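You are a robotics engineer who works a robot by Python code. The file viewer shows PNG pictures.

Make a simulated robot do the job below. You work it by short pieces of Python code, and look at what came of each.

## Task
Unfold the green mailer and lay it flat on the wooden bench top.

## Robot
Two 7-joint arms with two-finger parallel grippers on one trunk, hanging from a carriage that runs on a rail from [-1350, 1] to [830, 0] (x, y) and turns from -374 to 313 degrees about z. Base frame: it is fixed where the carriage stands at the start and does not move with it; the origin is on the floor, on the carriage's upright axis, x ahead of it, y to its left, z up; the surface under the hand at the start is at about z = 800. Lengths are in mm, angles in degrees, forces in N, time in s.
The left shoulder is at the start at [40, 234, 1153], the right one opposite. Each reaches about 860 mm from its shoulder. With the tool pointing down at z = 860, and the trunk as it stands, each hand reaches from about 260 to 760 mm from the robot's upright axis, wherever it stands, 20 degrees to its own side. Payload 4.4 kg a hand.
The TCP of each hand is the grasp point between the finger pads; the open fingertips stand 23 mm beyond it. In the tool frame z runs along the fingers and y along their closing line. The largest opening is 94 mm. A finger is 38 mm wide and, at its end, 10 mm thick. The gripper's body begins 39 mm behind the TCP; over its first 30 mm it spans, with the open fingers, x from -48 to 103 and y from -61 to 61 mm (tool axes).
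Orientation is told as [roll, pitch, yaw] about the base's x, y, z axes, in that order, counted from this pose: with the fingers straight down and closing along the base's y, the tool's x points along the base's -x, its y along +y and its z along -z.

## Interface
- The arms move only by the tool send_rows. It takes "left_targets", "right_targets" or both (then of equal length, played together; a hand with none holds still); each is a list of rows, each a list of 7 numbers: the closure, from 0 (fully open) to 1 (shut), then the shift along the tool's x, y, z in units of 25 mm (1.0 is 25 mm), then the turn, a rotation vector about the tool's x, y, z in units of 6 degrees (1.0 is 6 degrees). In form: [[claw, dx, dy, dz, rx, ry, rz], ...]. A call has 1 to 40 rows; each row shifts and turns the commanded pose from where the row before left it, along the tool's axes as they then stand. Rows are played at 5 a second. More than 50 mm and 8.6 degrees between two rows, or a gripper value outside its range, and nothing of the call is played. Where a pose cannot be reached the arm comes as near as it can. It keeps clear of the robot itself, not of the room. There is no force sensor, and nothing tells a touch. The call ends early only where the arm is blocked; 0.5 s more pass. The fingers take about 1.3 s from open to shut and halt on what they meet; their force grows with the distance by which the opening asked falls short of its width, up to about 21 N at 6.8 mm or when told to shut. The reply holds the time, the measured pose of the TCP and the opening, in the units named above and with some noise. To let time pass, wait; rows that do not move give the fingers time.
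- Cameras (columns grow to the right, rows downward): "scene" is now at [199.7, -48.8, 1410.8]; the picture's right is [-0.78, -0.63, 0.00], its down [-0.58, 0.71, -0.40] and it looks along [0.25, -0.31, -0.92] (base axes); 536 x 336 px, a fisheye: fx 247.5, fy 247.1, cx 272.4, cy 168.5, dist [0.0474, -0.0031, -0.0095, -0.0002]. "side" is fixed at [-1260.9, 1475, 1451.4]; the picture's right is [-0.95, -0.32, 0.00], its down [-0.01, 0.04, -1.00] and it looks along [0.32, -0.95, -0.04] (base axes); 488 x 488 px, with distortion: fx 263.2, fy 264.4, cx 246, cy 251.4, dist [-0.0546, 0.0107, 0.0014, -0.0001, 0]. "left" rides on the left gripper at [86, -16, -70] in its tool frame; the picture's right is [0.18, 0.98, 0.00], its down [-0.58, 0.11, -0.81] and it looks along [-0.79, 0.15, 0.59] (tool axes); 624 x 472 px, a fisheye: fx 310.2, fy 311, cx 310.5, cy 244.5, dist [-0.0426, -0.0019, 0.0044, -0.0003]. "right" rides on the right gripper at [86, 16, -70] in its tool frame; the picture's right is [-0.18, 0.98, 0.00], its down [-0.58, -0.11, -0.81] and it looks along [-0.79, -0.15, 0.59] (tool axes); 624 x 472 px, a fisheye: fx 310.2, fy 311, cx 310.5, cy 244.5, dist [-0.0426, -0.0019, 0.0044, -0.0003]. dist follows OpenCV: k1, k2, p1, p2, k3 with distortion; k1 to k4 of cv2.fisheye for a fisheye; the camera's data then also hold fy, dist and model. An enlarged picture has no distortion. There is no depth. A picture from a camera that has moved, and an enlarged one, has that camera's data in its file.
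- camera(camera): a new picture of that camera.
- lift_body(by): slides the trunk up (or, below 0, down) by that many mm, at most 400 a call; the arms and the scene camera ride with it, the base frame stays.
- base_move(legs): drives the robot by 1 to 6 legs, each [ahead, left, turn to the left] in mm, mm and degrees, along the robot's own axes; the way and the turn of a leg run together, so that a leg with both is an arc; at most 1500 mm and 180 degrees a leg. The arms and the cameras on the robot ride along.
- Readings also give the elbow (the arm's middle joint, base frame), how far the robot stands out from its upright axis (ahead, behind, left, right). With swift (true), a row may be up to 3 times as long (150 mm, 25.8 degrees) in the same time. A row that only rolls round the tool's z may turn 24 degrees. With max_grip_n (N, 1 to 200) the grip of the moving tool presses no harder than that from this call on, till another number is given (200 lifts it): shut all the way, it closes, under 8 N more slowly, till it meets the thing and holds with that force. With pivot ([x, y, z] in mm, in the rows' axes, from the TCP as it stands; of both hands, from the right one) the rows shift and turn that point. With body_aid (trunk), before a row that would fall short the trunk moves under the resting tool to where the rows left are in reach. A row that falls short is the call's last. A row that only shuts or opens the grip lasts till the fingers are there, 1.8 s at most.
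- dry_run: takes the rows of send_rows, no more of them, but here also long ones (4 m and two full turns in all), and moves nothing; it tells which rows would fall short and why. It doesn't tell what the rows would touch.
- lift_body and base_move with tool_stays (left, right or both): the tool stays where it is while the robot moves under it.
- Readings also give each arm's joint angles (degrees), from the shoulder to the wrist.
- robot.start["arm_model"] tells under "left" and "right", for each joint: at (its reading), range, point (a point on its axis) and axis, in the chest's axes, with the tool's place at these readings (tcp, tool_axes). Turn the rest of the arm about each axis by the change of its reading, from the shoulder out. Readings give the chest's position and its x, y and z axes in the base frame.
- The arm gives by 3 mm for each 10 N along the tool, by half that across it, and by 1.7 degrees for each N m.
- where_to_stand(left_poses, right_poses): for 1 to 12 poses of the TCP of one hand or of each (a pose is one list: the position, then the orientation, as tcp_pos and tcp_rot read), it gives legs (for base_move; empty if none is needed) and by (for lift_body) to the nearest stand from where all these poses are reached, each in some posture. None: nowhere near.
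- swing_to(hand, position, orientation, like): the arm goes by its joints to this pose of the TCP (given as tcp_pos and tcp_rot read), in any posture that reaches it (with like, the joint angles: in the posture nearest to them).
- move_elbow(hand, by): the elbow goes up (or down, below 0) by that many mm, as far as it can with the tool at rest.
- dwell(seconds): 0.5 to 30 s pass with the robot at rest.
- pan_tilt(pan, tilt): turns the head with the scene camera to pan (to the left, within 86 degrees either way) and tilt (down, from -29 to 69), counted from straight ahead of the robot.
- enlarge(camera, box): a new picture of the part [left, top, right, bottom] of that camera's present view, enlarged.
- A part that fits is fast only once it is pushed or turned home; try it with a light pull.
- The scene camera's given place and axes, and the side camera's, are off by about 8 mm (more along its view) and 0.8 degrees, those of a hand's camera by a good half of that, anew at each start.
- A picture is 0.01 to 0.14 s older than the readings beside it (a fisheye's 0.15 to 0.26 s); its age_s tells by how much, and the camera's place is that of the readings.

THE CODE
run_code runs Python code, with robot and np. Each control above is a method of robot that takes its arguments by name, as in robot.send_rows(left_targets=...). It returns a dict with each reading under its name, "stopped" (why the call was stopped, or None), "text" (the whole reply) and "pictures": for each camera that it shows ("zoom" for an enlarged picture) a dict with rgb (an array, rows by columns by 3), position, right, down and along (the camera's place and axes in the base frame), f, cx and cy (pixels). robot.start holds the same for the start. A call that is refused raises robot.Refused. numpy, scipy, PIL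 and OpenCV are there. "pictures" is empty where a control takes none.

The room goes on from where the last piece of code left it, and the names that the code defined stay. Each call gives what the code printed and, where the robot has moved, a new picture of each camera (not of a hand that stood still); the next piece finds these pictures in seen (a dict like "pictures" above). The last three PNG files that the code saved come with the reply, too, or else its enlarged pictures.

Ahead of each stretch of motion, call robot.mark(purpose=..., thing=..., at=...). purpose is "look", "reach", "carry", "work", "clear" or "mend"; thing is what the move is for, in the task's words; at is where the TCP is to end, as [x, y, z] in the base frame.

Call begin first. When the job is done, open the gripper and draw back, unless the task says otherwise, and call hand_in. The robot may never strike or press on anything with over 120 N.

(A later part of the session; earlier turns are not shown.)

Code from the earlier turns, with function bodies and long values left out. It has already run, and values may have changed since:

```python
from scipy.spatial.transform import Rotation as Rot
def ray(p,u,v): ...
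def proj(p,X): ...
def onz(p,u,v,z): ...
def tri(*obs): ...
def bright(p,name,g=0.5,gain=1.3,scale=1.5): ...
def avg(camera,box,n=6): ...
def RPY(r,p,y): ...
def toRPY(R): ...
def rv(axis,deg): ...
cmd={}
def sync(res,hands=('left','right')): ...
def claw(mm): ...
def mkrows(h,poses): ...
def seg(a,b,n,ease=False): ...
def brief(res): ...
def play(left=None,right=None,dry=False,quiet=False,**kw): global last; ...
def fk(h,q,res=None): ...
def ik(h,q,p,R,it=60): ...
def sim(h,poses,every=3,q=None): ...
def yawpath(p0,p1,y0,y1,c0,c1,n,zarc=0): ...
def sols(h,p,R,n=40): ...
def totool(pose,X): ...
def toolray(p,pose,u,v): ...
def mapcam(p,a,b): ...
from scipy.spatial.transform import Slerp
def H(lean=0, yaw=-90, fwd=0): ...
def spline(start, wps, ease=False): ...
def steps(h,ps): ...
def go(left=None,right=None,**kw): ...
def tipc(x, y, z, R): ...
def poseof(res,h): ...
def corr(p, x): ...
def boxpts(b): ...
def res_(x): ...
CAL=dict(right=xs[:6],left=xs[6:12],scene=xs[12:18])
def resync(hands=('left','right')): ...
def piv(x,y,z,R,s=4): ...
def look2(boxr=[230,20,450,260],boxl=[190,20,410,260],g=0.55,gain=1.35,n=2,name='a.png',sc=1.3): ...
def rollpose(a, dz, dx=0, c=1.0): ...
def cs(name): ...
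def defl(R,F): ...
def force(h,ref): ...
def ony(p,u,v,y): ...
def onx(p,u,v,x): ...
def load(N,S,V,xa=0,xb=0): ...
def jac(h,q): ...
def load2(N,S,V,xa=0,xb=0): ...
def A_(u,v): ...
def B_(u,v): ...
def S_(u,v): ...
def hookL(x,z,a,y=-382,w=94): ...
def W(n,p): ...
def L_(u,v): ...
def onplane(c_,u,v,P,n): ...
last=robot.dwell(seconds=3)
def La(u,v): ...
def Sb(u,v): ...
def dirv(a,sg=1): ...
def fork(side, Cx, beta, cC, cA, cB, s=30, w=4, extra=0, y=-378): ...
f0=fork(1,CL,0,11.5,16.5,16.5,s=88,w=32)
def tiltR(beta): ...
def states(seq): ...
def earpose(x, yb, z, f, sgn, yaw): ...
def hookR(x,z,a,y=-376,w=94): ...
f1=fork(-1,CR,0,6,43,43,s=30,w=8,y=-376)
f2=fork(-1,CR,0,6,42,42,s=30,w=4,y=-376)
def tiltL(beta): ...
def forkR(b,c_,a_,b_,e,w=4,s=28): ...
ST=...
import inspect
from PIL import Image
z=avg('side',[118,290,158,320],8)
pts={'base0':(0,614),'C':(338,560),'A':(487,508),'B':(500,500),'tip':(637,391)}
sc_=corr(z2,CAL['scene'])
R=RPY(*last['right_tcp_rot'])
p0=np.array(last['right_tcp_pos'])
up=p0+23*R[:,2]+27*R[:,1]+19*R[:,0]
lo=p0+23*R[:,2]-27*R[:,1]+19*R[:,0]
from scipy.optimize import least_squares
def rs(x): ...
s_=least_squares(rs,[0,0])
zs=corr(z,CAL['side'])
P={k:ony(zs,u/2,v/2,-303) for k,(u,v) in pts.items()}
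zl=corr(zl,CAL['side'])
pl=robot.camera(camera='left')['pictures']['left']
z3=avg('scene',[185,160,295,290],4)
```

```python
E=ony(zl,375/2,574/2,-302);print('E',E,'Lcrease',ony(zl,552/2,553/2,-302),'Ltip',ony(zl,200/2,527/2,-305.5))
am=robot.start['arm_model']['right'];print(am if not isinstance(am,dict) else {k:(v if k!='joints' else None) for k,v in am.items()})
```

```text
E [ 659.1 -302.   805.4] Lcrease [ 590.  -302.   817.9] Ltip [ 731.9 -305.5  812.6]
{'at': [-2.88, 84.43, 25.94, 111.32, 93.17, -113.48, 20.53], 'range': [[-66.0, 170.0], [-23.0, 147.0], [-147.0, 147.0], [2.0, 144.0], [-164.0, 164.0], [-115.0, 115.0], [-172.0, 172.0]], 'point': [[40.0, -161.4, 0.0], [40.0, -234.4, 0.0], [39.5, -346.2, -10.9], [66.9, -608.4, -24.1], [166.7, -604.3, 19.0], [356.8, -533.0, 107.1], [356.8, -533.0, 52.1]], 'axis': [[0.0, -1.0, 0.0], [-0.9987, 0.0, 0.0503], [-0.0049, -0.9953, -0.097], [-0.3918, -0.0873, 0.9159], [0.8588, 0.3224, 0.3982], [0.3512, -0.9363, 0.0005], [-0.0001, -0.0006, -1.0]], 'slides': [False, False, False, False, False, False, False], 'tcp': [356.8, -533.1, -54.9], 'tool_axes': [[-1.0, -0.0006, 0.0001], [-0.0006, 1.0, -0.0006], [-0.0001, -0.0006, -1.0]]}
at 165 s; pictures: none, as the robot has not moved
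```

```python
E0=np.array([659.,0,802.]);C0=np.array([359.,-376,869.])
pLm=np.array([551.4,-294.3,895.8]);RLm=cmd['left'][1].copy()
def dR(a): return np.array([-np.cos(np.radians(a)),0,np.sin(np.radians(a))])
def Cof(db): return E0+rv([0,1,0],db)@(C0-E0)
def Lof(db):
    k=min(1,abs(db)/4);p=np.array([551.4,-294.1,893.9])*(1-k)+pLm*k
    return [E0+rv([0,1,0],db)@(p-E0),rv([0,1,0],db)@RLm,1.]
def fk2(db,to,ti,extra=0,w=4,s=27):
    B=Cof(db)+69*dR(to)+6.5*dR((to+ti)/2);mid=B+(s+18)*dR(ti);R=H(-(90-(ti+extra)))
    return [mid-5*R[:,2],R,claw(w)]
print(Cof(8),fk2(0,22,17,0,44),cmd['right'][0])
ST2=states([(0,0,22,17,0,44),(4,1,24,16,0,4),(11,8,46,-18,-3,4),(7,8,46,-18,-3,4)])
r2=[fk2(*s) for s in ST2];l2=[Lof(s[0]) for s in ST2]
ST3=states([(0,8,46,-18,-3,4),(9,8,-2,-3,0,4),(6,8,-2,-3,0,4),(3,8,16,16,0,12),(3,8,20,20,0,50)])
r3=[fk2(*s) for s in ST3]
print(steps('right',r2),steps('left',l2))
q=sim('right',r2+r3,every=4);q=sim('left',l2,every=7)
d=play(right=(r2+r3)[:40],left=l2,dry=True)
```

```text
[ 371.2 -376.   910.1] [array([ 241.1, -376. ,  911.6]), array([[-0. ,  0.3,  1. ],
       [ 1. ,  0. ,  0. ],
       [-0. ,  1. , -0.3]]), 0.5319148936170213] [ 233.8 -376.   917. ]
(np.float64(8.6), np.float64(4.3), 22) (np.float64(2.2), np.float64(0.8), 22)
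0 [ 241.4 -376.   913. ] elbow [ -75.6 -115.  1072.1] q [ 11.1  62.9 -41.9 106.9 136.3 -51.   -8.5] e 0.1
4 [ 243.7 -376.   920. ] elbow [ -74.1 -112.8 1068.7] q [ 10.1  62.3 -40.5 106.8 139.  -51.9 -10.1] e 0.2
8 [ 251.  -376.   931.2] elbow [ -55.9 -103.1 1037.5] q [  5.9  56.9 -35.5 102.8 150.1 -59.  -18.6] e 0.0
12 [ 264.4 -376.   942.4] elbow [-26.3 -96.4 999.8] q [  3.5  49.5 -32.2  98.9 159.1 -66.8 -23.9] e 0.0
16 [ 269.5 -376.   945.6] elbow [-15.5 -95.  988.4] q [  3.1  47.1 -31.5  97.9 161.5 -69.  -25. ] e 0.1
20 [ 269.5 -376.   945.6] elbow [-15.5 -95.  988.4] q [  3.1  47.1 -31.5  97.9 161.5 -69.  -25. ] e 0.1
24 [ 257.8 -376.   935.7] elbow [ -27.1  -95.7 1000.5] q [  3.3  49.7 -32.1  97.5 159.1 -68.1 -24.4] e 0.1
28 [ 246.4 -376.   912.6] elbow [ -40.4  -99.2 1016.4] q [  4.5  52.9 -34.4  97.  153.3 -65.  -23.1] e 0.2
32 [ 245.9 -376.   904.8] elbow [ -42.8 -101.  1019.8] q [  5.   53.6 -35.4  97.  151.2 -63.6 -22.5] e 0.1
36 [ 245.9 -376.   904.8] elbow [ -42.8 -101.  1019.8] q [  5.   53.6 -35.4  97.  151.2 -63.6 -22.5] e 0.1
40 [ 251.3 -376.   947.1] elbow [ -83.3 -119.3 1088.6] q [ 13.5  65.4 -42.2 112.2 135.7 -48.4  -3.3] e 0.1
42 [ 253.3 -376.   953. ] elbow [ -86.6 -123.2 1097.1] q [ 15.6  66.6 -43.6 114.1 132.4 -47.    0.8] e 0.2
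0 [ 551.7 -294.1  894.4] elbow [ 958.1 -214.4 1030.1] q [ 38.7  44.  -79.9 132.8  44.6 -61.5  -7.5] e 0.0
7 [ 557.  -294.3  901.5] elbow [ 969.  -207.2 1036.6] q [ 38.3  46.2 -79.  133.6  46.3 -57.6  -8.9] e 0.1
14 [ 565.5 -294.3  909.9] elbow [ 984.8 -195.3 1046.8] q [ 37.6  49.6 -78.1 134.2  49.3 -51.3 -11.7] e 0.0
21 [ 565.5 -294.3  909.9] elbow [ 984.8 -195.3 1046.8] q [ 37.6  49.6 -78.1 134.2  49.3 -51.3 -11.7] e 0.0
every row is in reach
at 165 s; pictures: scene, side
```

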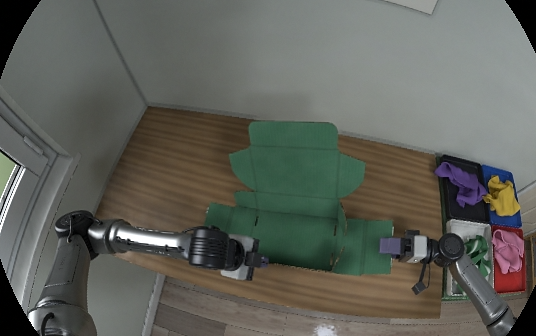

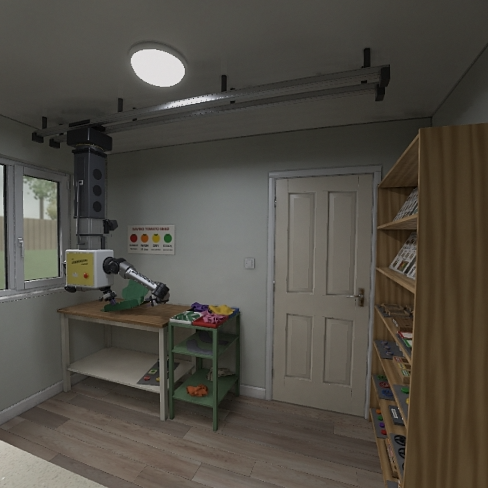

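```python
ST2=states([(0,0,22,17,0,44),(4,1,24,16,0,4),(11,10,46,-18,-3,4),(6,10,46,-18,-3,4)])
r2=[fk2(*s) for s in ST2];l2=[Lof(s[0]) for s in ST2]
robot.mark(purpose='work',thing='right side of the green mailer',at=[round(float(v)) for v in r2[-1][0]])
r=go(right=r2,left=l2)
z=avg('side',[118,285,158,315],6);bright(z,'sd.png',0.7,1.2,2);zs=corr(z,CAL['side'])
z2=avg('scene',[300,190,420,290],4);bright(z2,'sc.png',0.7,1.2,1.6);sc_=corr(z2,CAL['scene'])
```

```text
left steps (np.float64(2.7), np.float64(1.0), 21)
right steps (np.float64(8.6), np.float64(4.3), 21)
every row is in reach
t 169.6 stopped None
left [569.1, -294.6, 915.0] [5.9, -41.6, 178.3] open 2.7 err [-0.2 -0.3  1.9] [ 0.1 -0.3 -0. ] elbow [988.5, -189.3, 1052.8] q [37.7, 50.8, -77.5, 134.4, 51.4, -49.1, -13.2]
right [274.1, -374.4, 955.1] [110.5, 0.3, -89.7] open 4.1 err [ 0.6  1.6 -0.5] [0.3 0.5 0.3] elbow [22.1, -68.8, 952.3] q [-2.5, 38.1, -17.2, 99.9, 148.7, -72.3, -12.2]
at 170 s; pictures: scene, right, left, side, sd.png, sc.png
```

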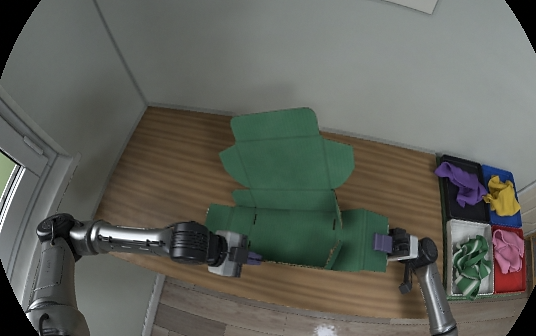

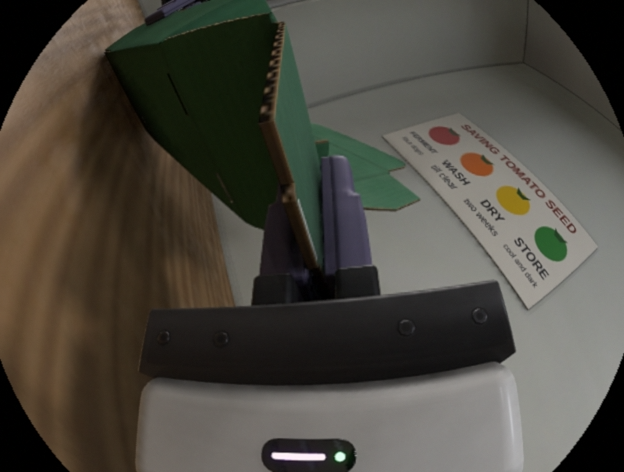

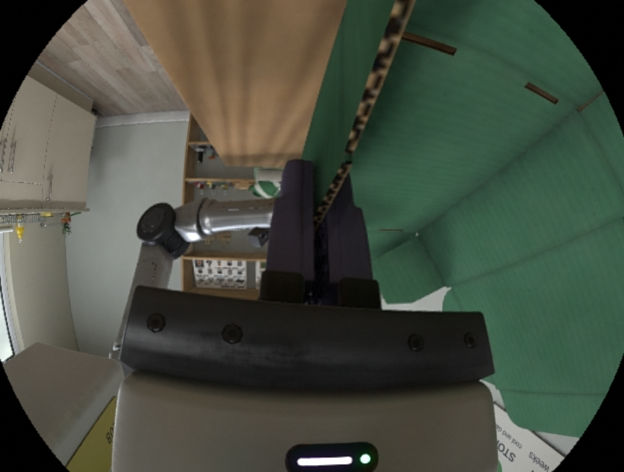

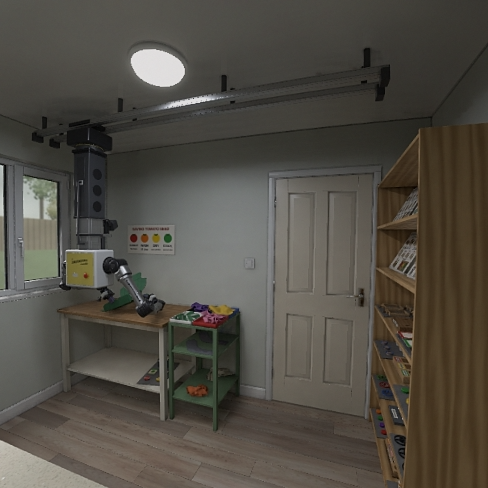

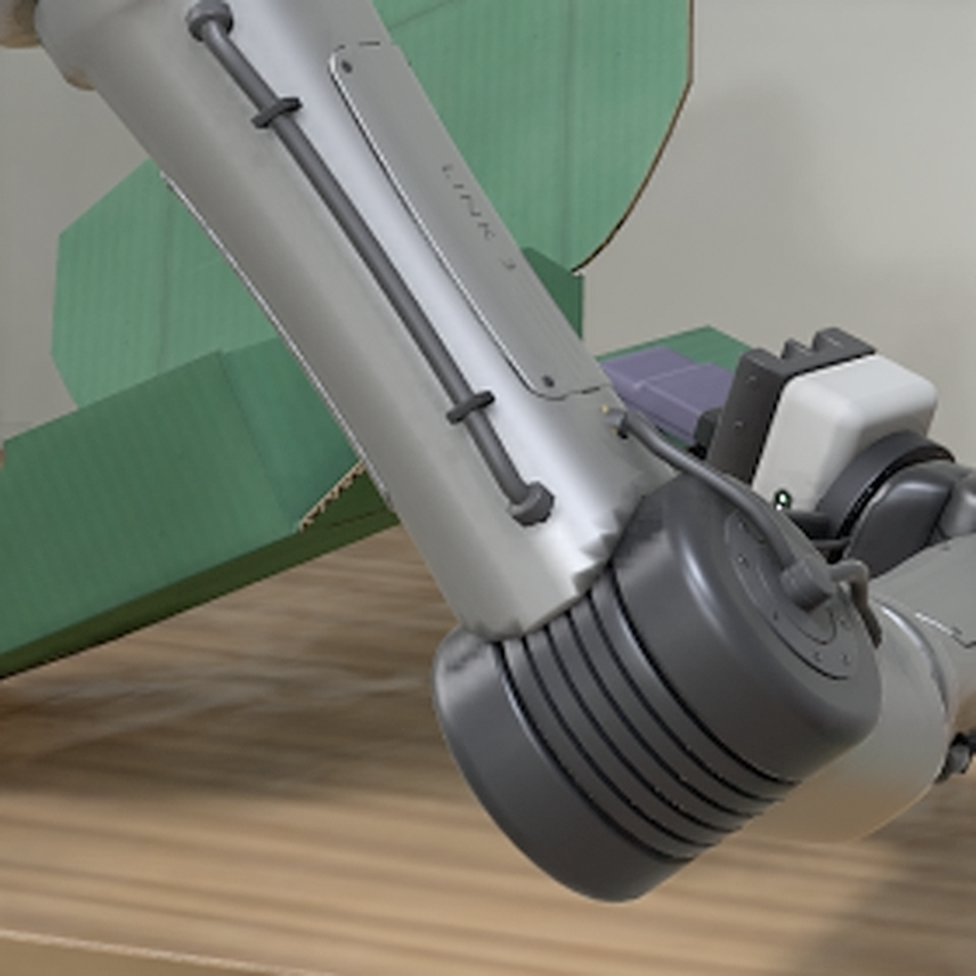

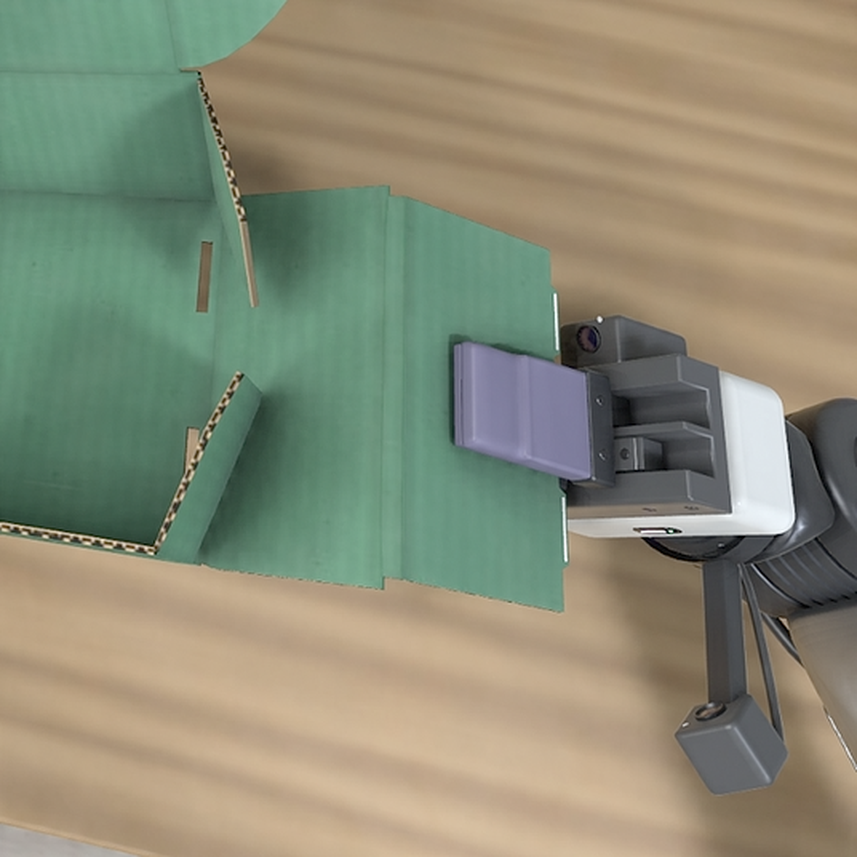

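```python
def chain(p,fr,bk,sc,side=-1):
    # fr,bk: picture points of the same creases on the front and the back edge; the width between them gives the depth
    out=[]
    for a,b,wd in zip(fr,bk,[None]*len(fr)):
        out.append((ray(p,a[0]/sc,a[1]/sc),ray(p,b[0]/sc,b[1]/sc)))
    return out
def pair(p,a,b,sc,wd):
    o,d1=ray(p,a[0]/sc,a[1]/sc);o,d2=ray(p,b[0]/sc,b[1]/sc)
    t=np.linalg.lstsq(np.array([d1,-d2]).T,np.array([0,wd,0.]),rcond=None)[0]
    return o+d1*t[0],o+d2*t[1]
for nm,a,b,wd in (('C',(203,566),(217,202),151),('A',(384,588),(388,186),151),('A2',(384,578),(388,196),144),('B',(402,579),(405,197),144),('tip',(563,611),(550,250),144)):
    f,b_=pair(sc_,a,b,1.6,wd);print(nm,np.round(f,1),np.round(b_,1),'| ony',np.round(ony(sc_,b[0]/1.6,b[1]/1.6,-377.5-wd/2),1))
print('C side',ony(zs,298/2,530/2,-303),ony(zs,0,655/2,-303),ony(zs,362/2,465/2,-303),'plan',Cof(10))
```

```text
C [ 368.1 -306.2  913.3] [ 374.2 -456.9  911.9] | ony [ 376.3 -453.   922.4]
A [ 317.1 -304.8  970.8] [ 318.9 -455.8  970.2] | ony [ 321.1 -453.   976.9]
A2 [ 316.5 -308.4  968.6] [ 318.1 -452.4  968.1] | ony [ 320.4 -449.5  975.1]
B [ 310.1 -309.4  968.4] [ 311.4 -453.4  968. ] | ony [ 314.6 -449.5  977.5]
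tip [ 233.1 -317.6  920.3] [ 233.5 -461.6  920.1] | ony [ 247.2 -449.5  951. ]
C side [ 374.4 -303.   920.5] [ 510.6 -303.   863.9] [ 345.5 -303.   946.1] plan [ 375.2 -376.   920.1]
at 170 s; pictures: none, as the robot has not moved
```

```python
ST3=states([(0,10,46,-18,-3,4),(9,10,0,-3,0,4),(5,10,0,-3,0,4),(3,10,17,16,0,14),(3,10,22,22,0,50)])
r3=[fk2(*s) for s in ST3]
robot.mark(purpose='work',thing='right side of the green mailer',at=[round(float(v)) for v in r3[-1][0]])
r=go(right=r3)
z=avg('side',[118,285,158,315],6);bright(z,'sd.png',0.7,1.2,2);zs=corr(z,CAL['side'])
z2=avg('scene',[300,190,420,290],4);bright(z2,'sc.png',0.7,1.2,1.6);sc_=corr(z2,CAL['scene'])
```

```text
right steps (np.float64(16.3), np.float64(7.9), 20)
every row is in reach
t 174.1 stopped None
left [568.9, -294.7, 914.7] [5.9, -41.4, 178.3] open 2.7 err [-0.4 -0.4  1.6] [ 0.1 -0.5 -0. ] elbow [988.4, -191.0, 1052.9] q [37.7, 50.7, -77.6, 134.2, 51.2, -49.2, -13.2]
right [258.5, -374.7, 968.2] [67.7, 0.0, -90.1] open 49.8 err [-0.3  1.3  1.1] [ 0.   0.3 -0.1] elbow [-61.1, -95.3, 1040.2] q [3.1, 56.9, -21.7, 116.9, 115.7, -57.9, 16.3]
at 174 s; pictures: scene, right, side, sd.png, sc.png
```

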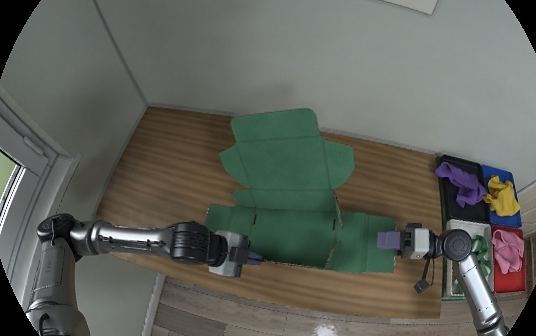

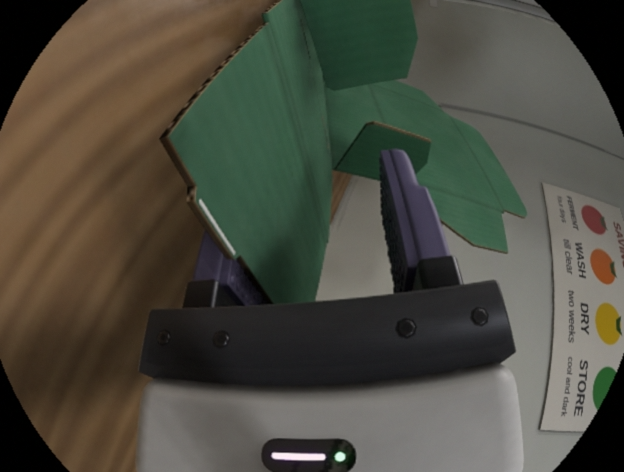

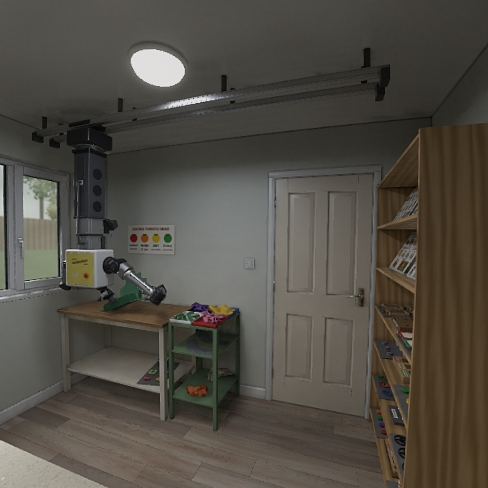

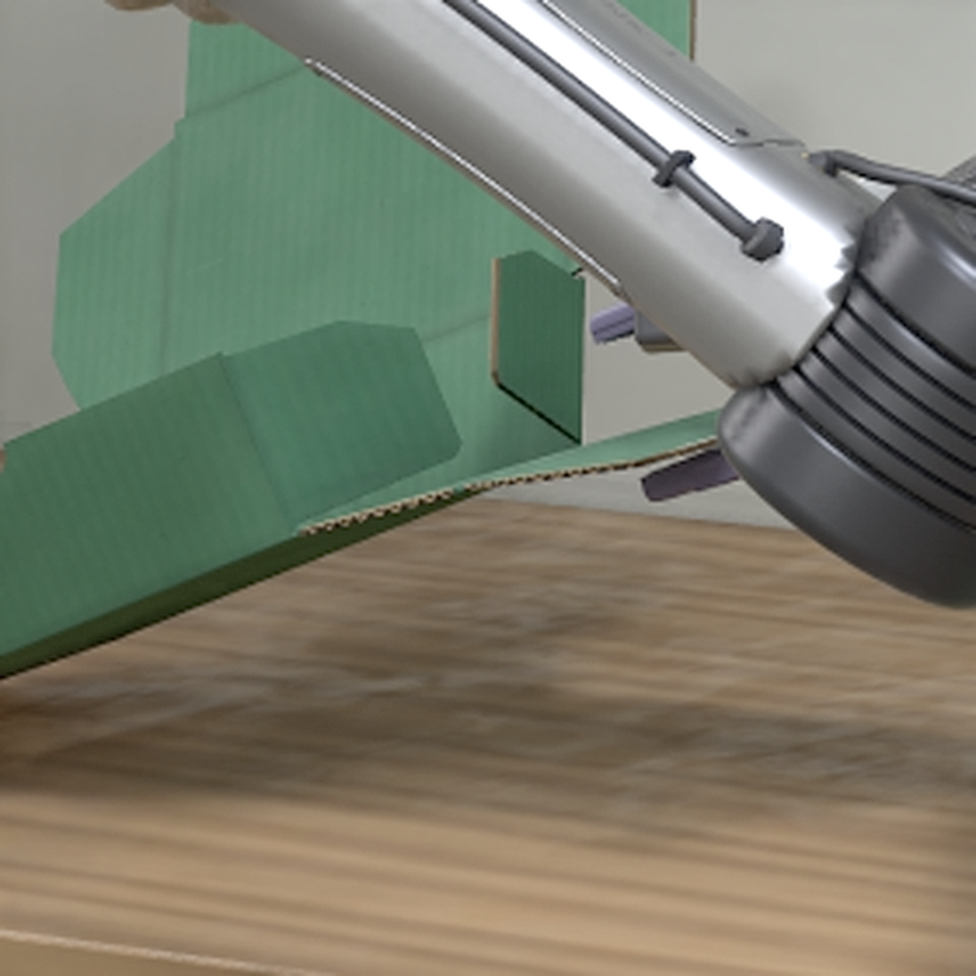

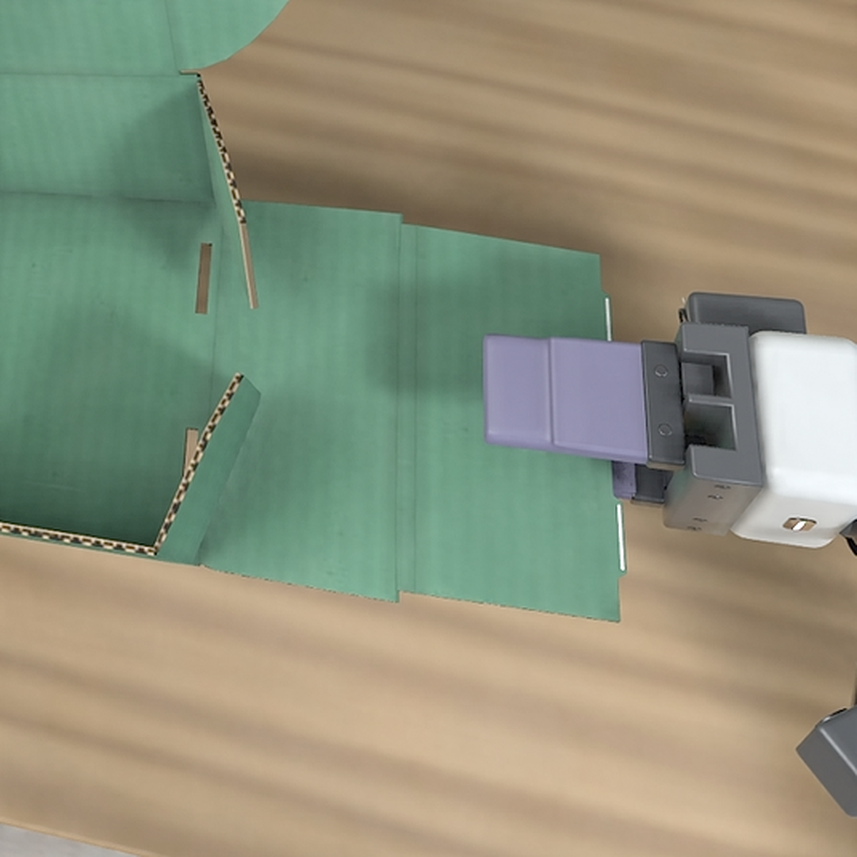

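```python
wd=fk2(10,22,20,0,62,s=88)
Rv=H(0,0,0)
above=[tipc(376,-381,905,Rv),Rv,0.]
Rm=Slerp([0,1],Rot.from_matrix([wd[1],Rv]))(0.5).as_matrix()
rr=spline(cmd['right'],[W(4,wd),(7,[262,-378,985],Rm,claw(85)),W(8,above)])
ll=[Lof(10)]*3+[Lof(10-22.4*(0.5*s+0.25*(1-np.cos(np.pi*s)))) for s in np.linspace(0,1,13)[1:]]
print(ll[-1][0],toRPY(ll[-1][1]))
for i in range(0,19,2): print(i,np.round(rr[i][0]+23*rr[i][1][:,2]),np.round(toRPY(rr[i][1])))
q=sim('right',rr,every=6)
print(steps('right',rr));d=play(right=rr,left=ll,dry=True)
```

```text
[ 533.8 -294.3  870.5] [  5.3 -19.5 178.6]
0 [ 258. -376.  965.] [ 69.   0. -90.]
2 [ 227. -376.  976.] [ 70.   0. -90.]
4 [ 224. -375.  977.] [ 66.  -4. -84.]
6 [ 236. -373.  974.] [ 57. -10. -72.]
8 [ 255. -372.  970.] [ 46. -14. -59.]
10 [ 275. -372.  967.] [ 35. -15. -45.]
12 [ 295. -373.  960.] [ 25. -14. -33.]
14 [ 319. -375.  945.] [ 16. -11. -21.]
16 [ 346. -378.  926.] [  7.  -6. -10.]
18 [ 376. -381.  905.] [0. 0. 0.]
0 [ 236.9 -376.   973.8] elbow [ -68.5  -88.6 1054. ] q [  0.9  58.8 -18.5 115.7 119.8 -59.6  12.8] e 0.0
6 [ 217.  -376.5  986. ] elbow [ -74.  -117.3 1071.2] q [  9.7  60.9 -21.6 114.8 114.2 -73.5   3.5] e 0.0
12 [ 285.5 -378.7  979.8] elbow [ -22.2 -209.1 1047.7] q [ 31.3  49.6 -40.4 122.4  85.9 -93.2  -1.8] e 0.0
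18 [ 376. -381.  928.] elbow [  71.9 -283.  1020.1] q [  42.    33.   -64.5  122.4   53.9 -105.6  -13.3] e 0.0
(np.float64(23.0), np.float64(7.8), 19)
every row is in reach
at 174 s; pictures: scene, side
```

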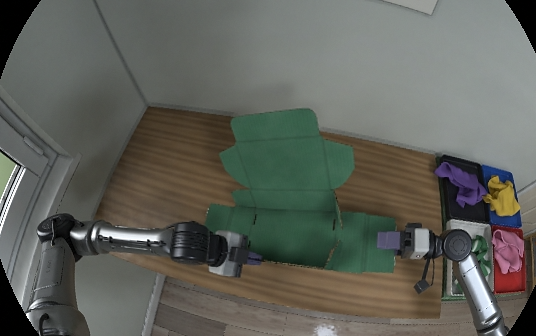

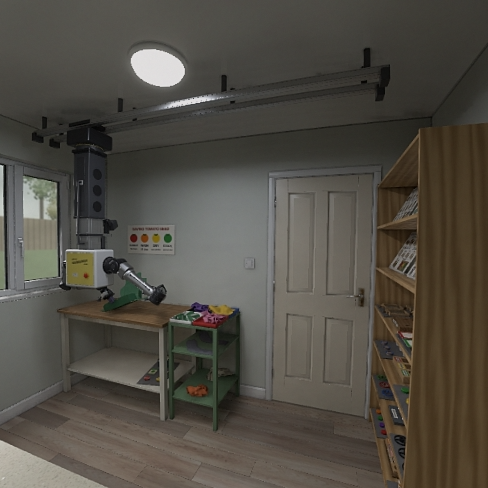

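```python
robot.mark(purpose='reach',thing='right ears of the green mailer',at=[376,-381,928])
r=play(right=rr,left=ll)
z=avg('side',[92,280,160,330],6);bright(z,'sd.png',0.7,1.2,2);zs=corr(z,CAL['side'])
z2=avg('scene',[190,130,410,300],4);bright(z2,'sc.png',0.7,1.2,2);sc_=corr(z2,CAL['scene'])
zl=avg('side',[94,298,124,320],8);bright(zl,'sl.png',0.7,1.2,2);zl=corr(zl,CAL['side'])
```

```text
t 178.3 stopped None
left [532.7, -293.8, 874.0] [5.2, -19.2, 178.6] open 2.7 err [-1.1  0.5  3.5] [ 0.1 -0.3 -0.1] elbow [909.4, -245.4, 1009.8] q [41.1, 35.1, -83.5, 129.1, 41.0, -77.1, -2.8]
right [375.6, -381.0, 929.0] [0.2, 0.5, -0.1] open 94.1 err [-0.4  0.   1. ] [ 0.2  0.5 -0.1] elbow [64.0, -295.9, 1045.5] q [47.6, 34.6, -70.4, 122.5, 57.4, -102.1, -10.1]
at 178 s; pictures: scene, right, left, side, sd.png, sc.png, sl.png
```

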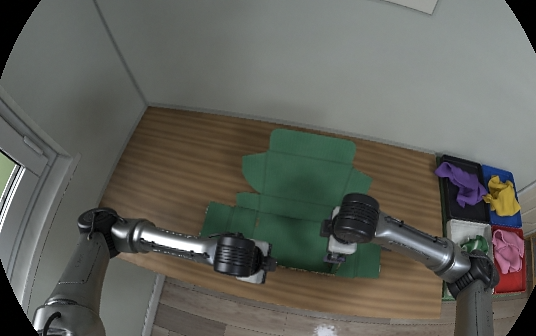

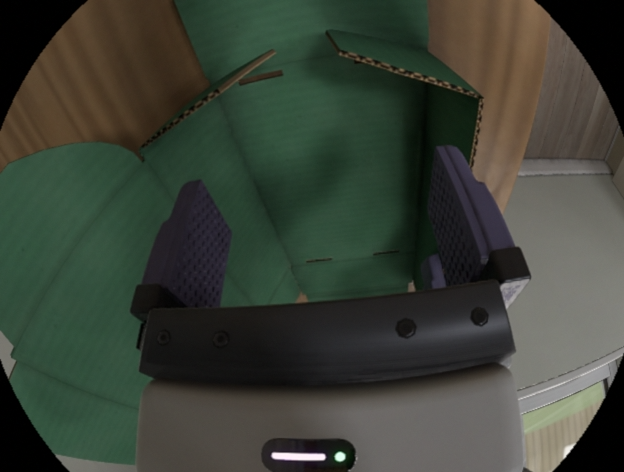

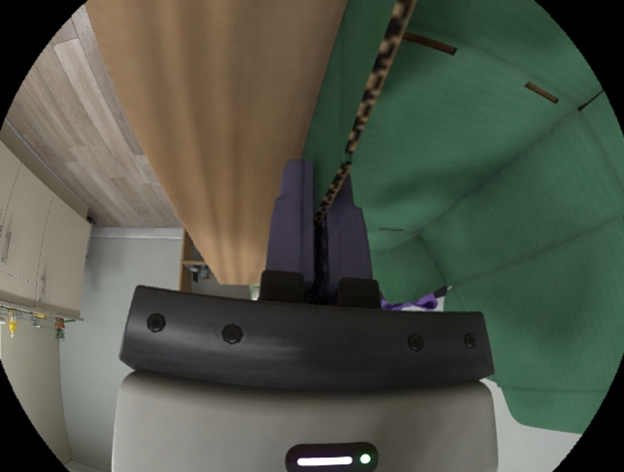

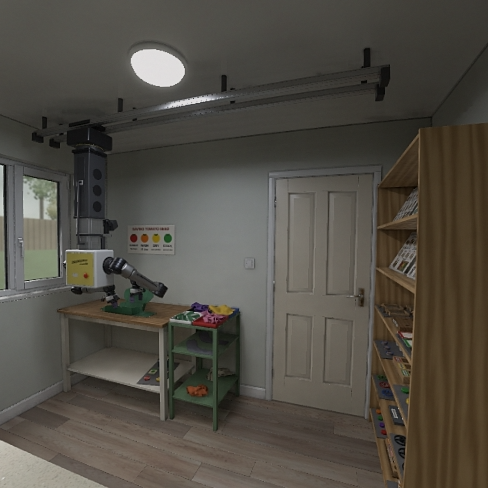

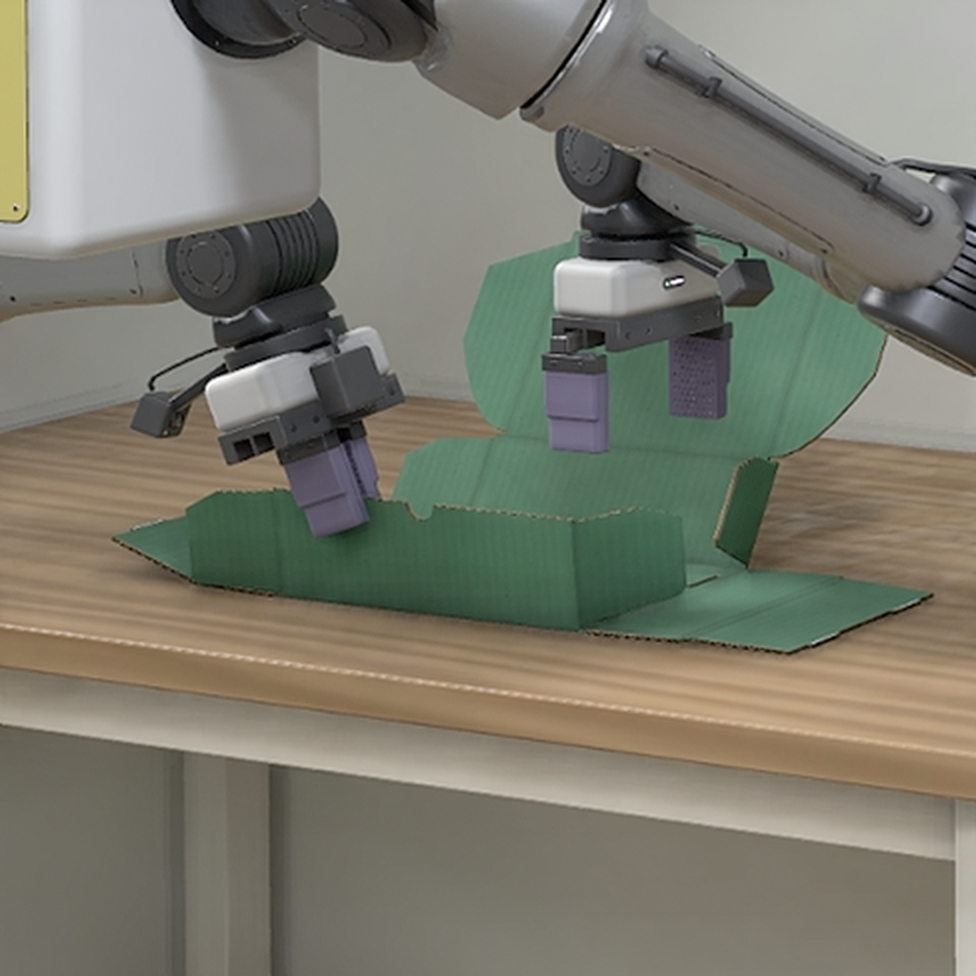

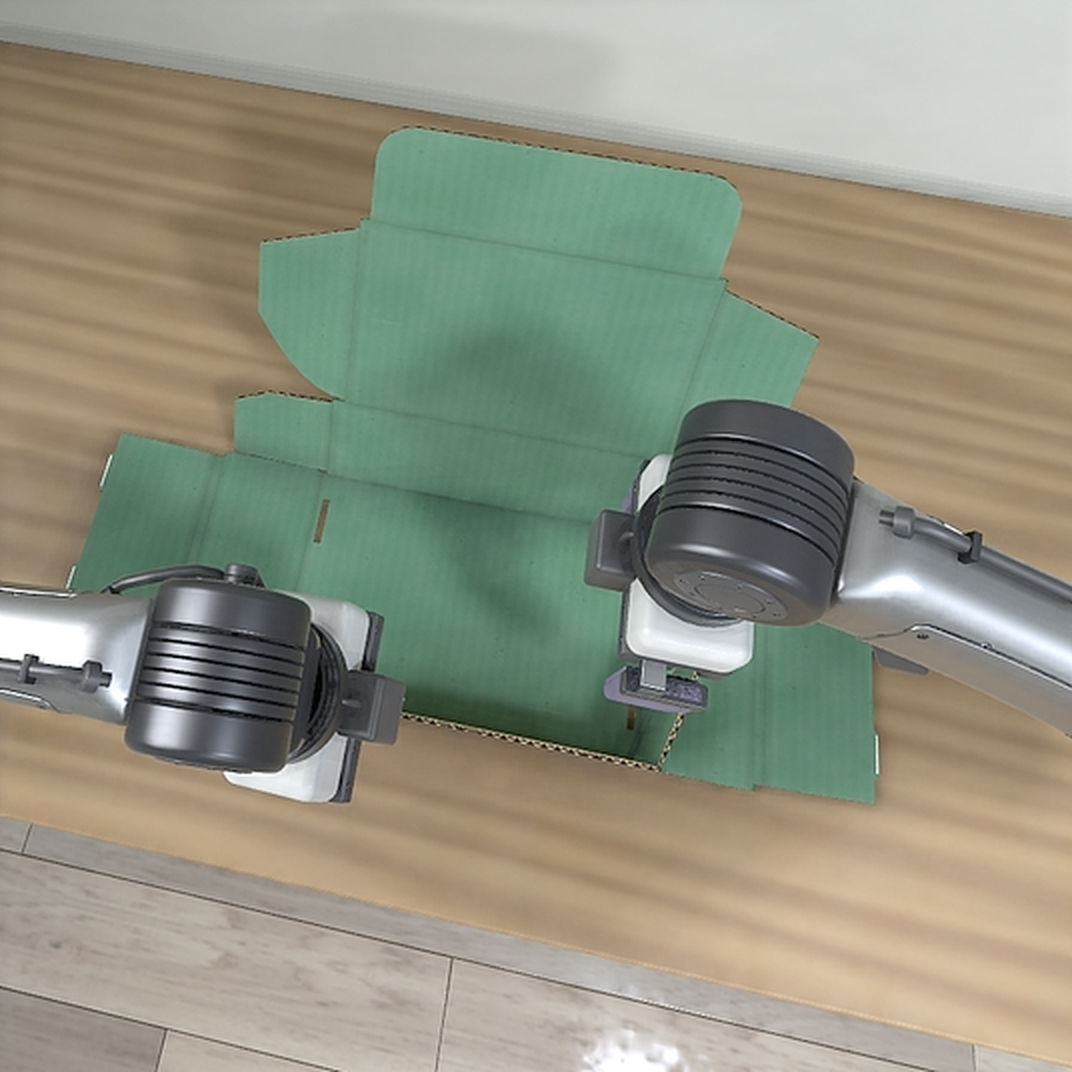

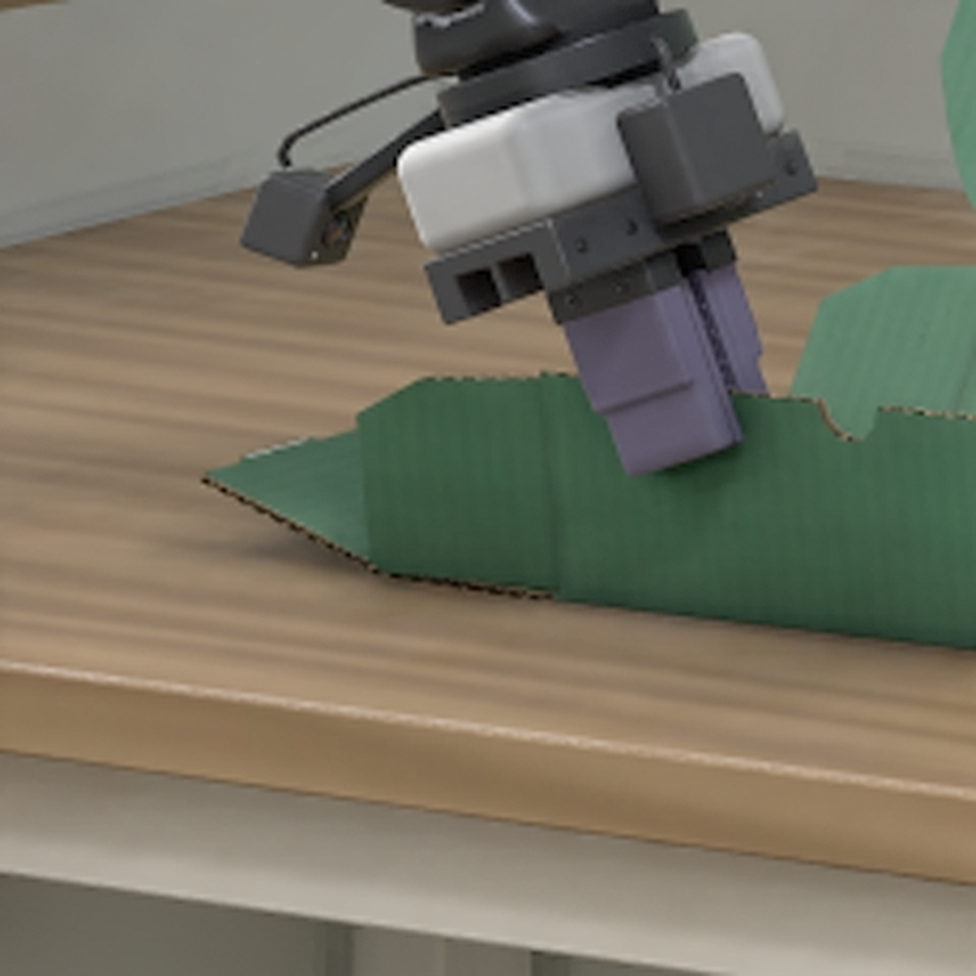

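```python
a=ony(zl,375/2,571/2,-302);b=ony(zl,205/2,481/2,-305.5);print(a,b,np.degrees(np.arctan2(b[2]-a[2],b[0]-a[0])))
pr=cs('right')
print('front hinge top',tri((pr,482,97),(zs,578/2,519/2),(sc_,660/2,770/2)))
print('front ear chamfer start',tri((pr,340,54),(zs,645/2,508/2)))
print('front ear tip bottom',tri((pr,357,62),(zs,686/2,590/2)))
print('back hinge top',tri((pr,142,150),(zs,779/2,460/2)))
print('back ear tip bottom',tri((pr,276,52),(zs,716/2,545/2)))
print('back hinge bottom',onz(pr,212,90,802.6),onz(zs,750/2,570/2,802.6))
print('front hinge bottom',onz(pr,428,52,802.6),onz(zs,580/2,630/2,802.6))
for nm,(u,v) in {'Rtip front':(874,803),'Rroll front':(752,790),'Lroll back':(232,453),'L back corner':(328,470),'back crease R':(588,519)}.items(): print(nm,onz(sc_,u/2,v/2,802.6))
```

```text
[ 659.1 -302.   806.3] [ 729.5 -305.5  827.1] 16.500930187077312
front hinge top (array([ 352.4, -298.6,  875.8]), array([2.4, 1.8, 1.4]))
front ear chamfer start (array([ 341.7, -358.1,  865.1]), array([9.4, 9.4]))
front ear tip bottom (array([ 343.2, -360.3,  818.1]), array([14.4, 14.4]))
back hinge top (array([ 356.7, -481.9,  866.6]), array([2.4, 2.4]))
back ear tip bottom (array([ 334.8, -396.7,  834.3]), array([1.5, 1.5]))
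back hinge bottom [ 360.8 -451.1  802.6] [ 351.8 -450.2  802.6]
front hinge bottom [ 357.  -300.8  802.6] [ 358.8 -306.2  802.6]
Rtip front [ 202.4 -315.5  802.6]
Rroll front [ 277.1 -307.4  802.6]
Lroll back [ 657.1 -454.8  802.6]
L back corner [ 585.4 -456.5  802.6]
back crease R [ 396.9 -458.8  802.6]
at 178 s; pictures: none, as the robot has not moved
```

```python
bk=earpose(296,-489.5,831,10,-1,0)
sw=spline(cmd['right'],[(4,tipc(374,-380,850,Rv),Rv,0.),(5,tipc(312,-383,845,Rv),Rv,0.),(3,tipc(297,-400,839,H(0,0,3)),H(0,0,3),0.),W(5,bk)])+[bk]*4
for i in range(0,17,2): print(i,np.round(sw[i][0]+23*sw[i][1][:,2]))
robot.mark(purpose='work',thing='right ears of the green mailer',at=[round(float(v)) for v in bk[0]])
r=go(right=sw)
z=avg('side',[118,290,158,320],6);bright(z,'sd.png',0.7,1.2,1.6);zs=corr(z,CAL['side'])
bright(r['pictures']['right'],'r.png',0.6,1.3,1.5) if 'right' in r['pictures'] else None
```

```text
0 [ 376. -380.  886.]
2 [ 375. -380.  856.]
4 [ 368. -380.  848.]
6 [ 338. -381.  847.]
8 [ 312. -383.  845.]
10 [ 300. -393.  841.]
12 [ 297. -406.  836.]
14 [ 296. -419.  829.]
16 [ 296. -433.  821.]
right steps (np.float64(19.2), np.float64(1.4), 21)
every row is in reach
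t 182.5 stopped None
left [532.6, -294.3, 874.2] [5.4, -19.5, 179.0] open 2.7 err [-1.2  0.   3.7] [-0.1 -0.   0.4] elbow [910.8, -245.2, 1009.4] q [40.9, 35.2, -83.3, 129.2, 40.7, -76.8, -2.5]
right [295.5, -428.6, 844.9] [-9.8, 0.4, 0.1] open 93.7 err [-0.5  0.3  1.2] [0.2 0.4 0.1] elbow [9.6, -248.9, 1043.2] q [41.2, 44.6, -72.5, 113.9, 42.9, -82.9, -22.7]
at 183 s; pictures: scene, right, side, sd.png
```

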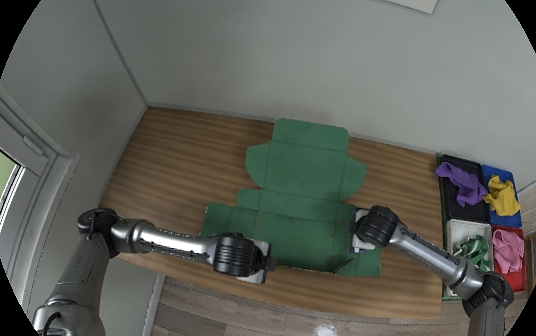

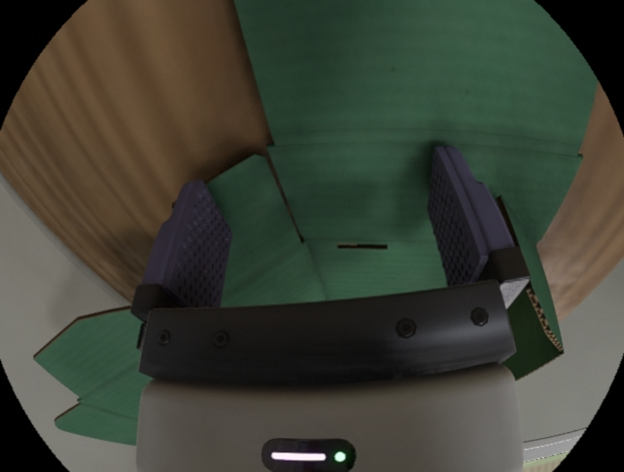

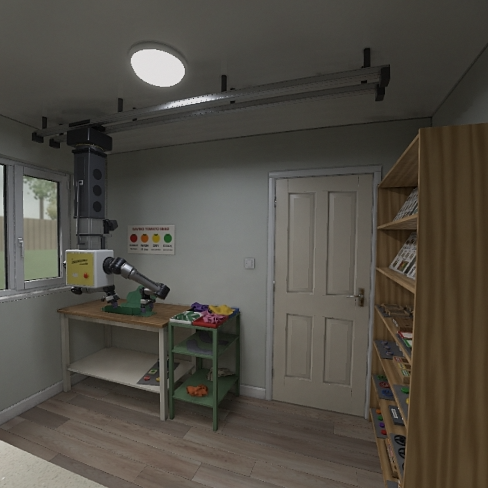

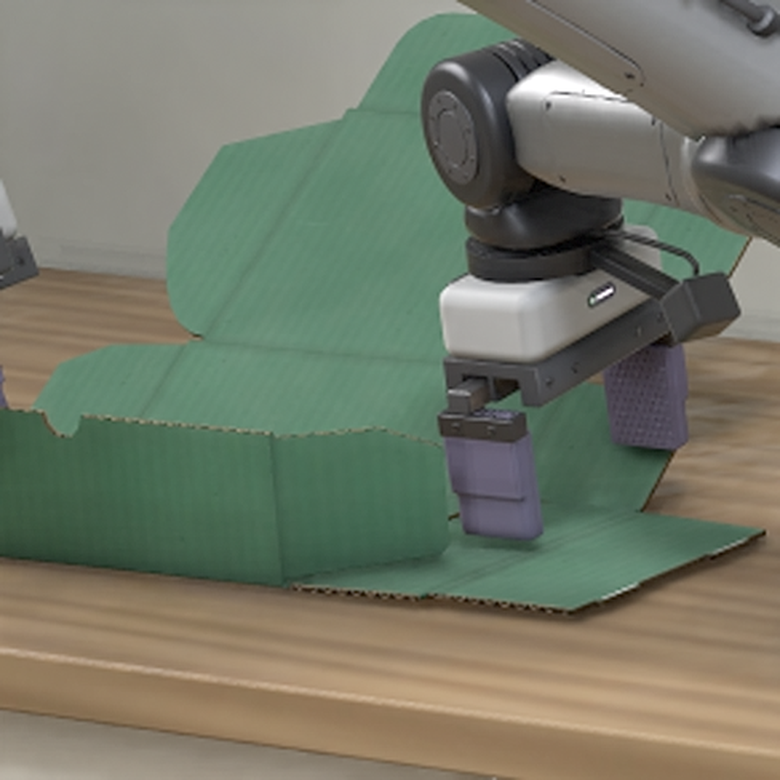

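```python
z2=avg('scene',[190,110,410,300],4);bright(z2,'sc.png',0.7,1.2,2);sc_=corr(z2,CAL['scene'])
def drawlid(p,name,sc,angles,y0=-454,xl=590,xr=352):
    I=Image.open(name).convert('RGB');from PIL import ImageDraw;D=ImageDraw.Draw(I)
    for a,col in zip(angles,('red','yellow','blue','white')):
        for L in (68,216,281):
            P=[[x,y0-L*np.sin(np.radians(a)),802+L*np.cos(np.radians(a))] for x in (xl,xr)]
            uv=proj(p,P)*sc;D.line([tuple(uv[0]),tuple(uv[1])],fill=col,width=1)
    I.save(name)
drawlid(sc_,'sc.png',2,(35,45,55));drawlid(zs,'sd.png',1.6,(35,45,55))
pr=cs('right');print('ear low corner',tri((pr,262,155),(zs,641/1.6,511/1.6)),'outer wall corner',onz(pr,268,148,802.6))
```

```text
ear low corner (array([ 290.2, -464.4,  802.6]), array([0.8, 0.8])) outer wall corner [ 287.2 -460.   802.6]
at 183 s; pictures: sc.png, sd.png
```

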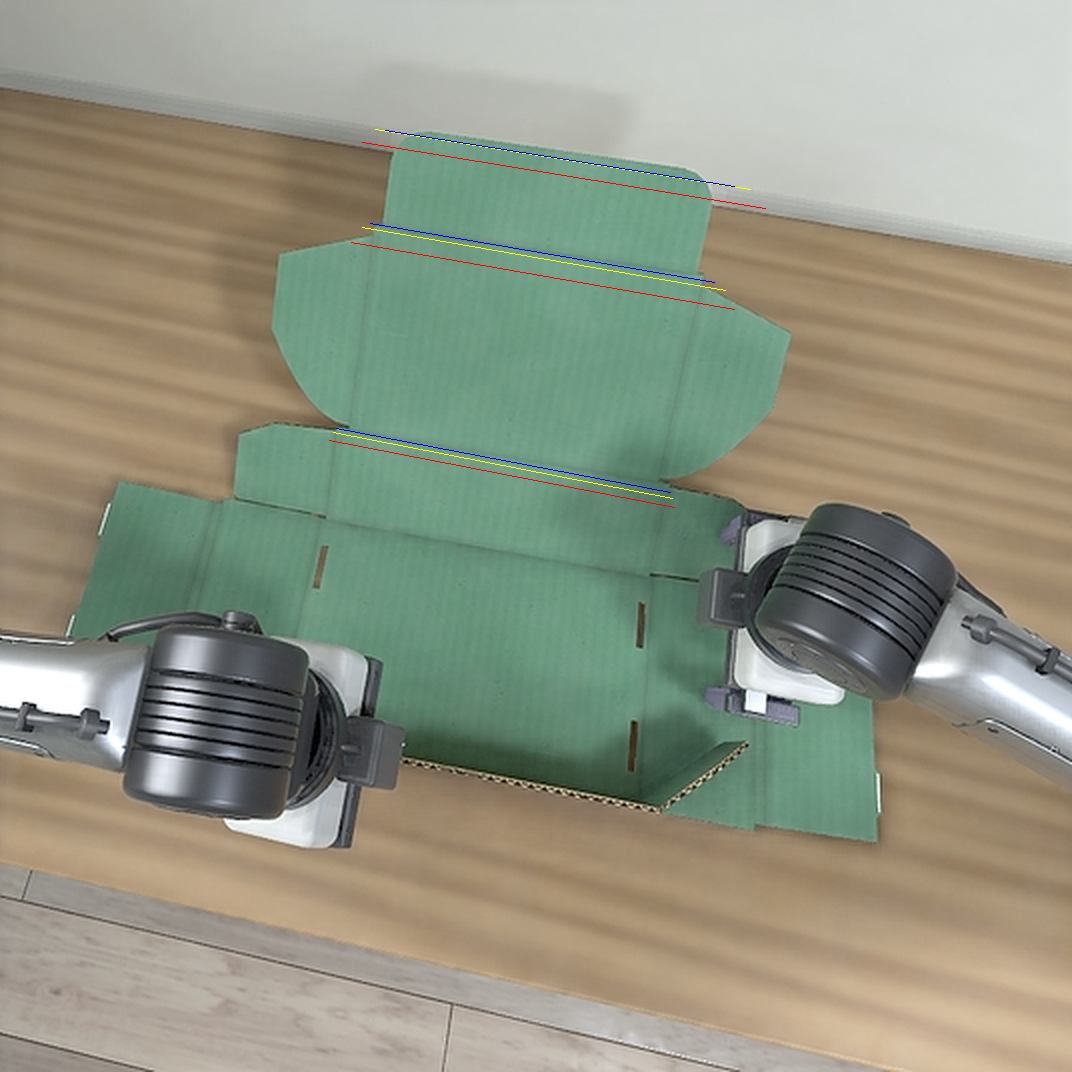

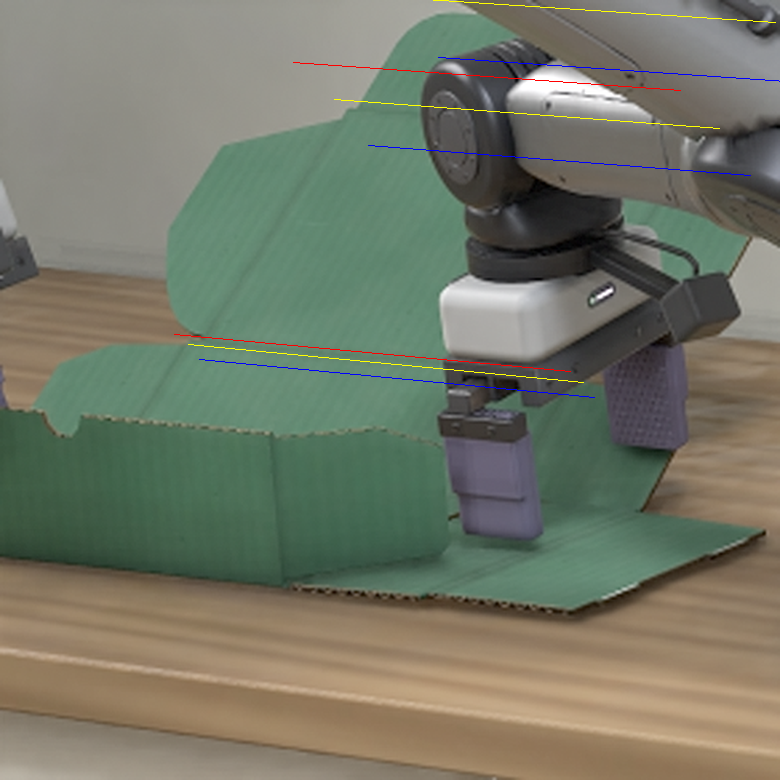

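```python
a=onz(sc_,407/2,761/2,870);b=onz(sc_,660/2,809/2,870);c=onz(sc_,746/2,743/2,860);print(a,b,c)
def inbox(p,beta):
    Q=rv([0,1,0],beta);return [E0+Q@(np.array(p[0])-E0),Q@p[1],p[2]]
bk2=earpose(296,-488.3,810.7,-4,-1,0)
path=seg(bk,bk2,7,True)
be=[1.5,3.3,4.8,5.7,6,6,6]
path=[bk]+path[:-1]+[bk2]*5;be=be+[6]*5
rr=[inbox(p,b) for p,b in zip(path,be)];ll=[Lof(-12.4+b) for b in be]
robot.mark(purpose='work',thing='back right ear of the green mailer',at=[round(float(v)) for v in rr[-1][0]])
r=go(right=rr,left=ll)
z=avg('side',[118,290,158,320],6);bright(z,'sd.png',0.7,1.2,1.6);zs=corr(z,CAL['side'])
z2=avg('scene',[190,110,410,300],4);bright(z2,'sc.png',0.7,1.2,2);sc_=corr(z2,CAL['scene'])
```

```text
[ 497.4 -299.5  870. ] [ 350.1 -304.   870. ] [ 300.1 -351.9  860. ]
left steps (np.float64(4.5), np.float64(1.8), 12)
right steps (np.float64(10.9), np.float64(2.6), 12)
every row is in reach
t 185.0 stopped None
left [540.4, -295.3, 886.1] [5.5, -24.8, 178.6] open 2.7 err [-1.2 -1.   2.9] [-0.1 -0.7  0.1] elbow [932.8, -232.2, 1020.0] q [40.2, 38.9, -81.4, 131.3, 42.5, -71.0, -4.6]
right [302.3, -431.5, 875.5] [4.1, 6.2, 0.0] open 94.1 err [0.6 1.  0.1] [ 0.1  0.2 -0. ] elbow [31.7, -283.7, 1052.0] q [46.8, 39.9, -70.9, 109.2, 57.4, -97.7, -24.6]
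at 185 s; pictures: scene, right, left, side, sd.png, sc.png
```

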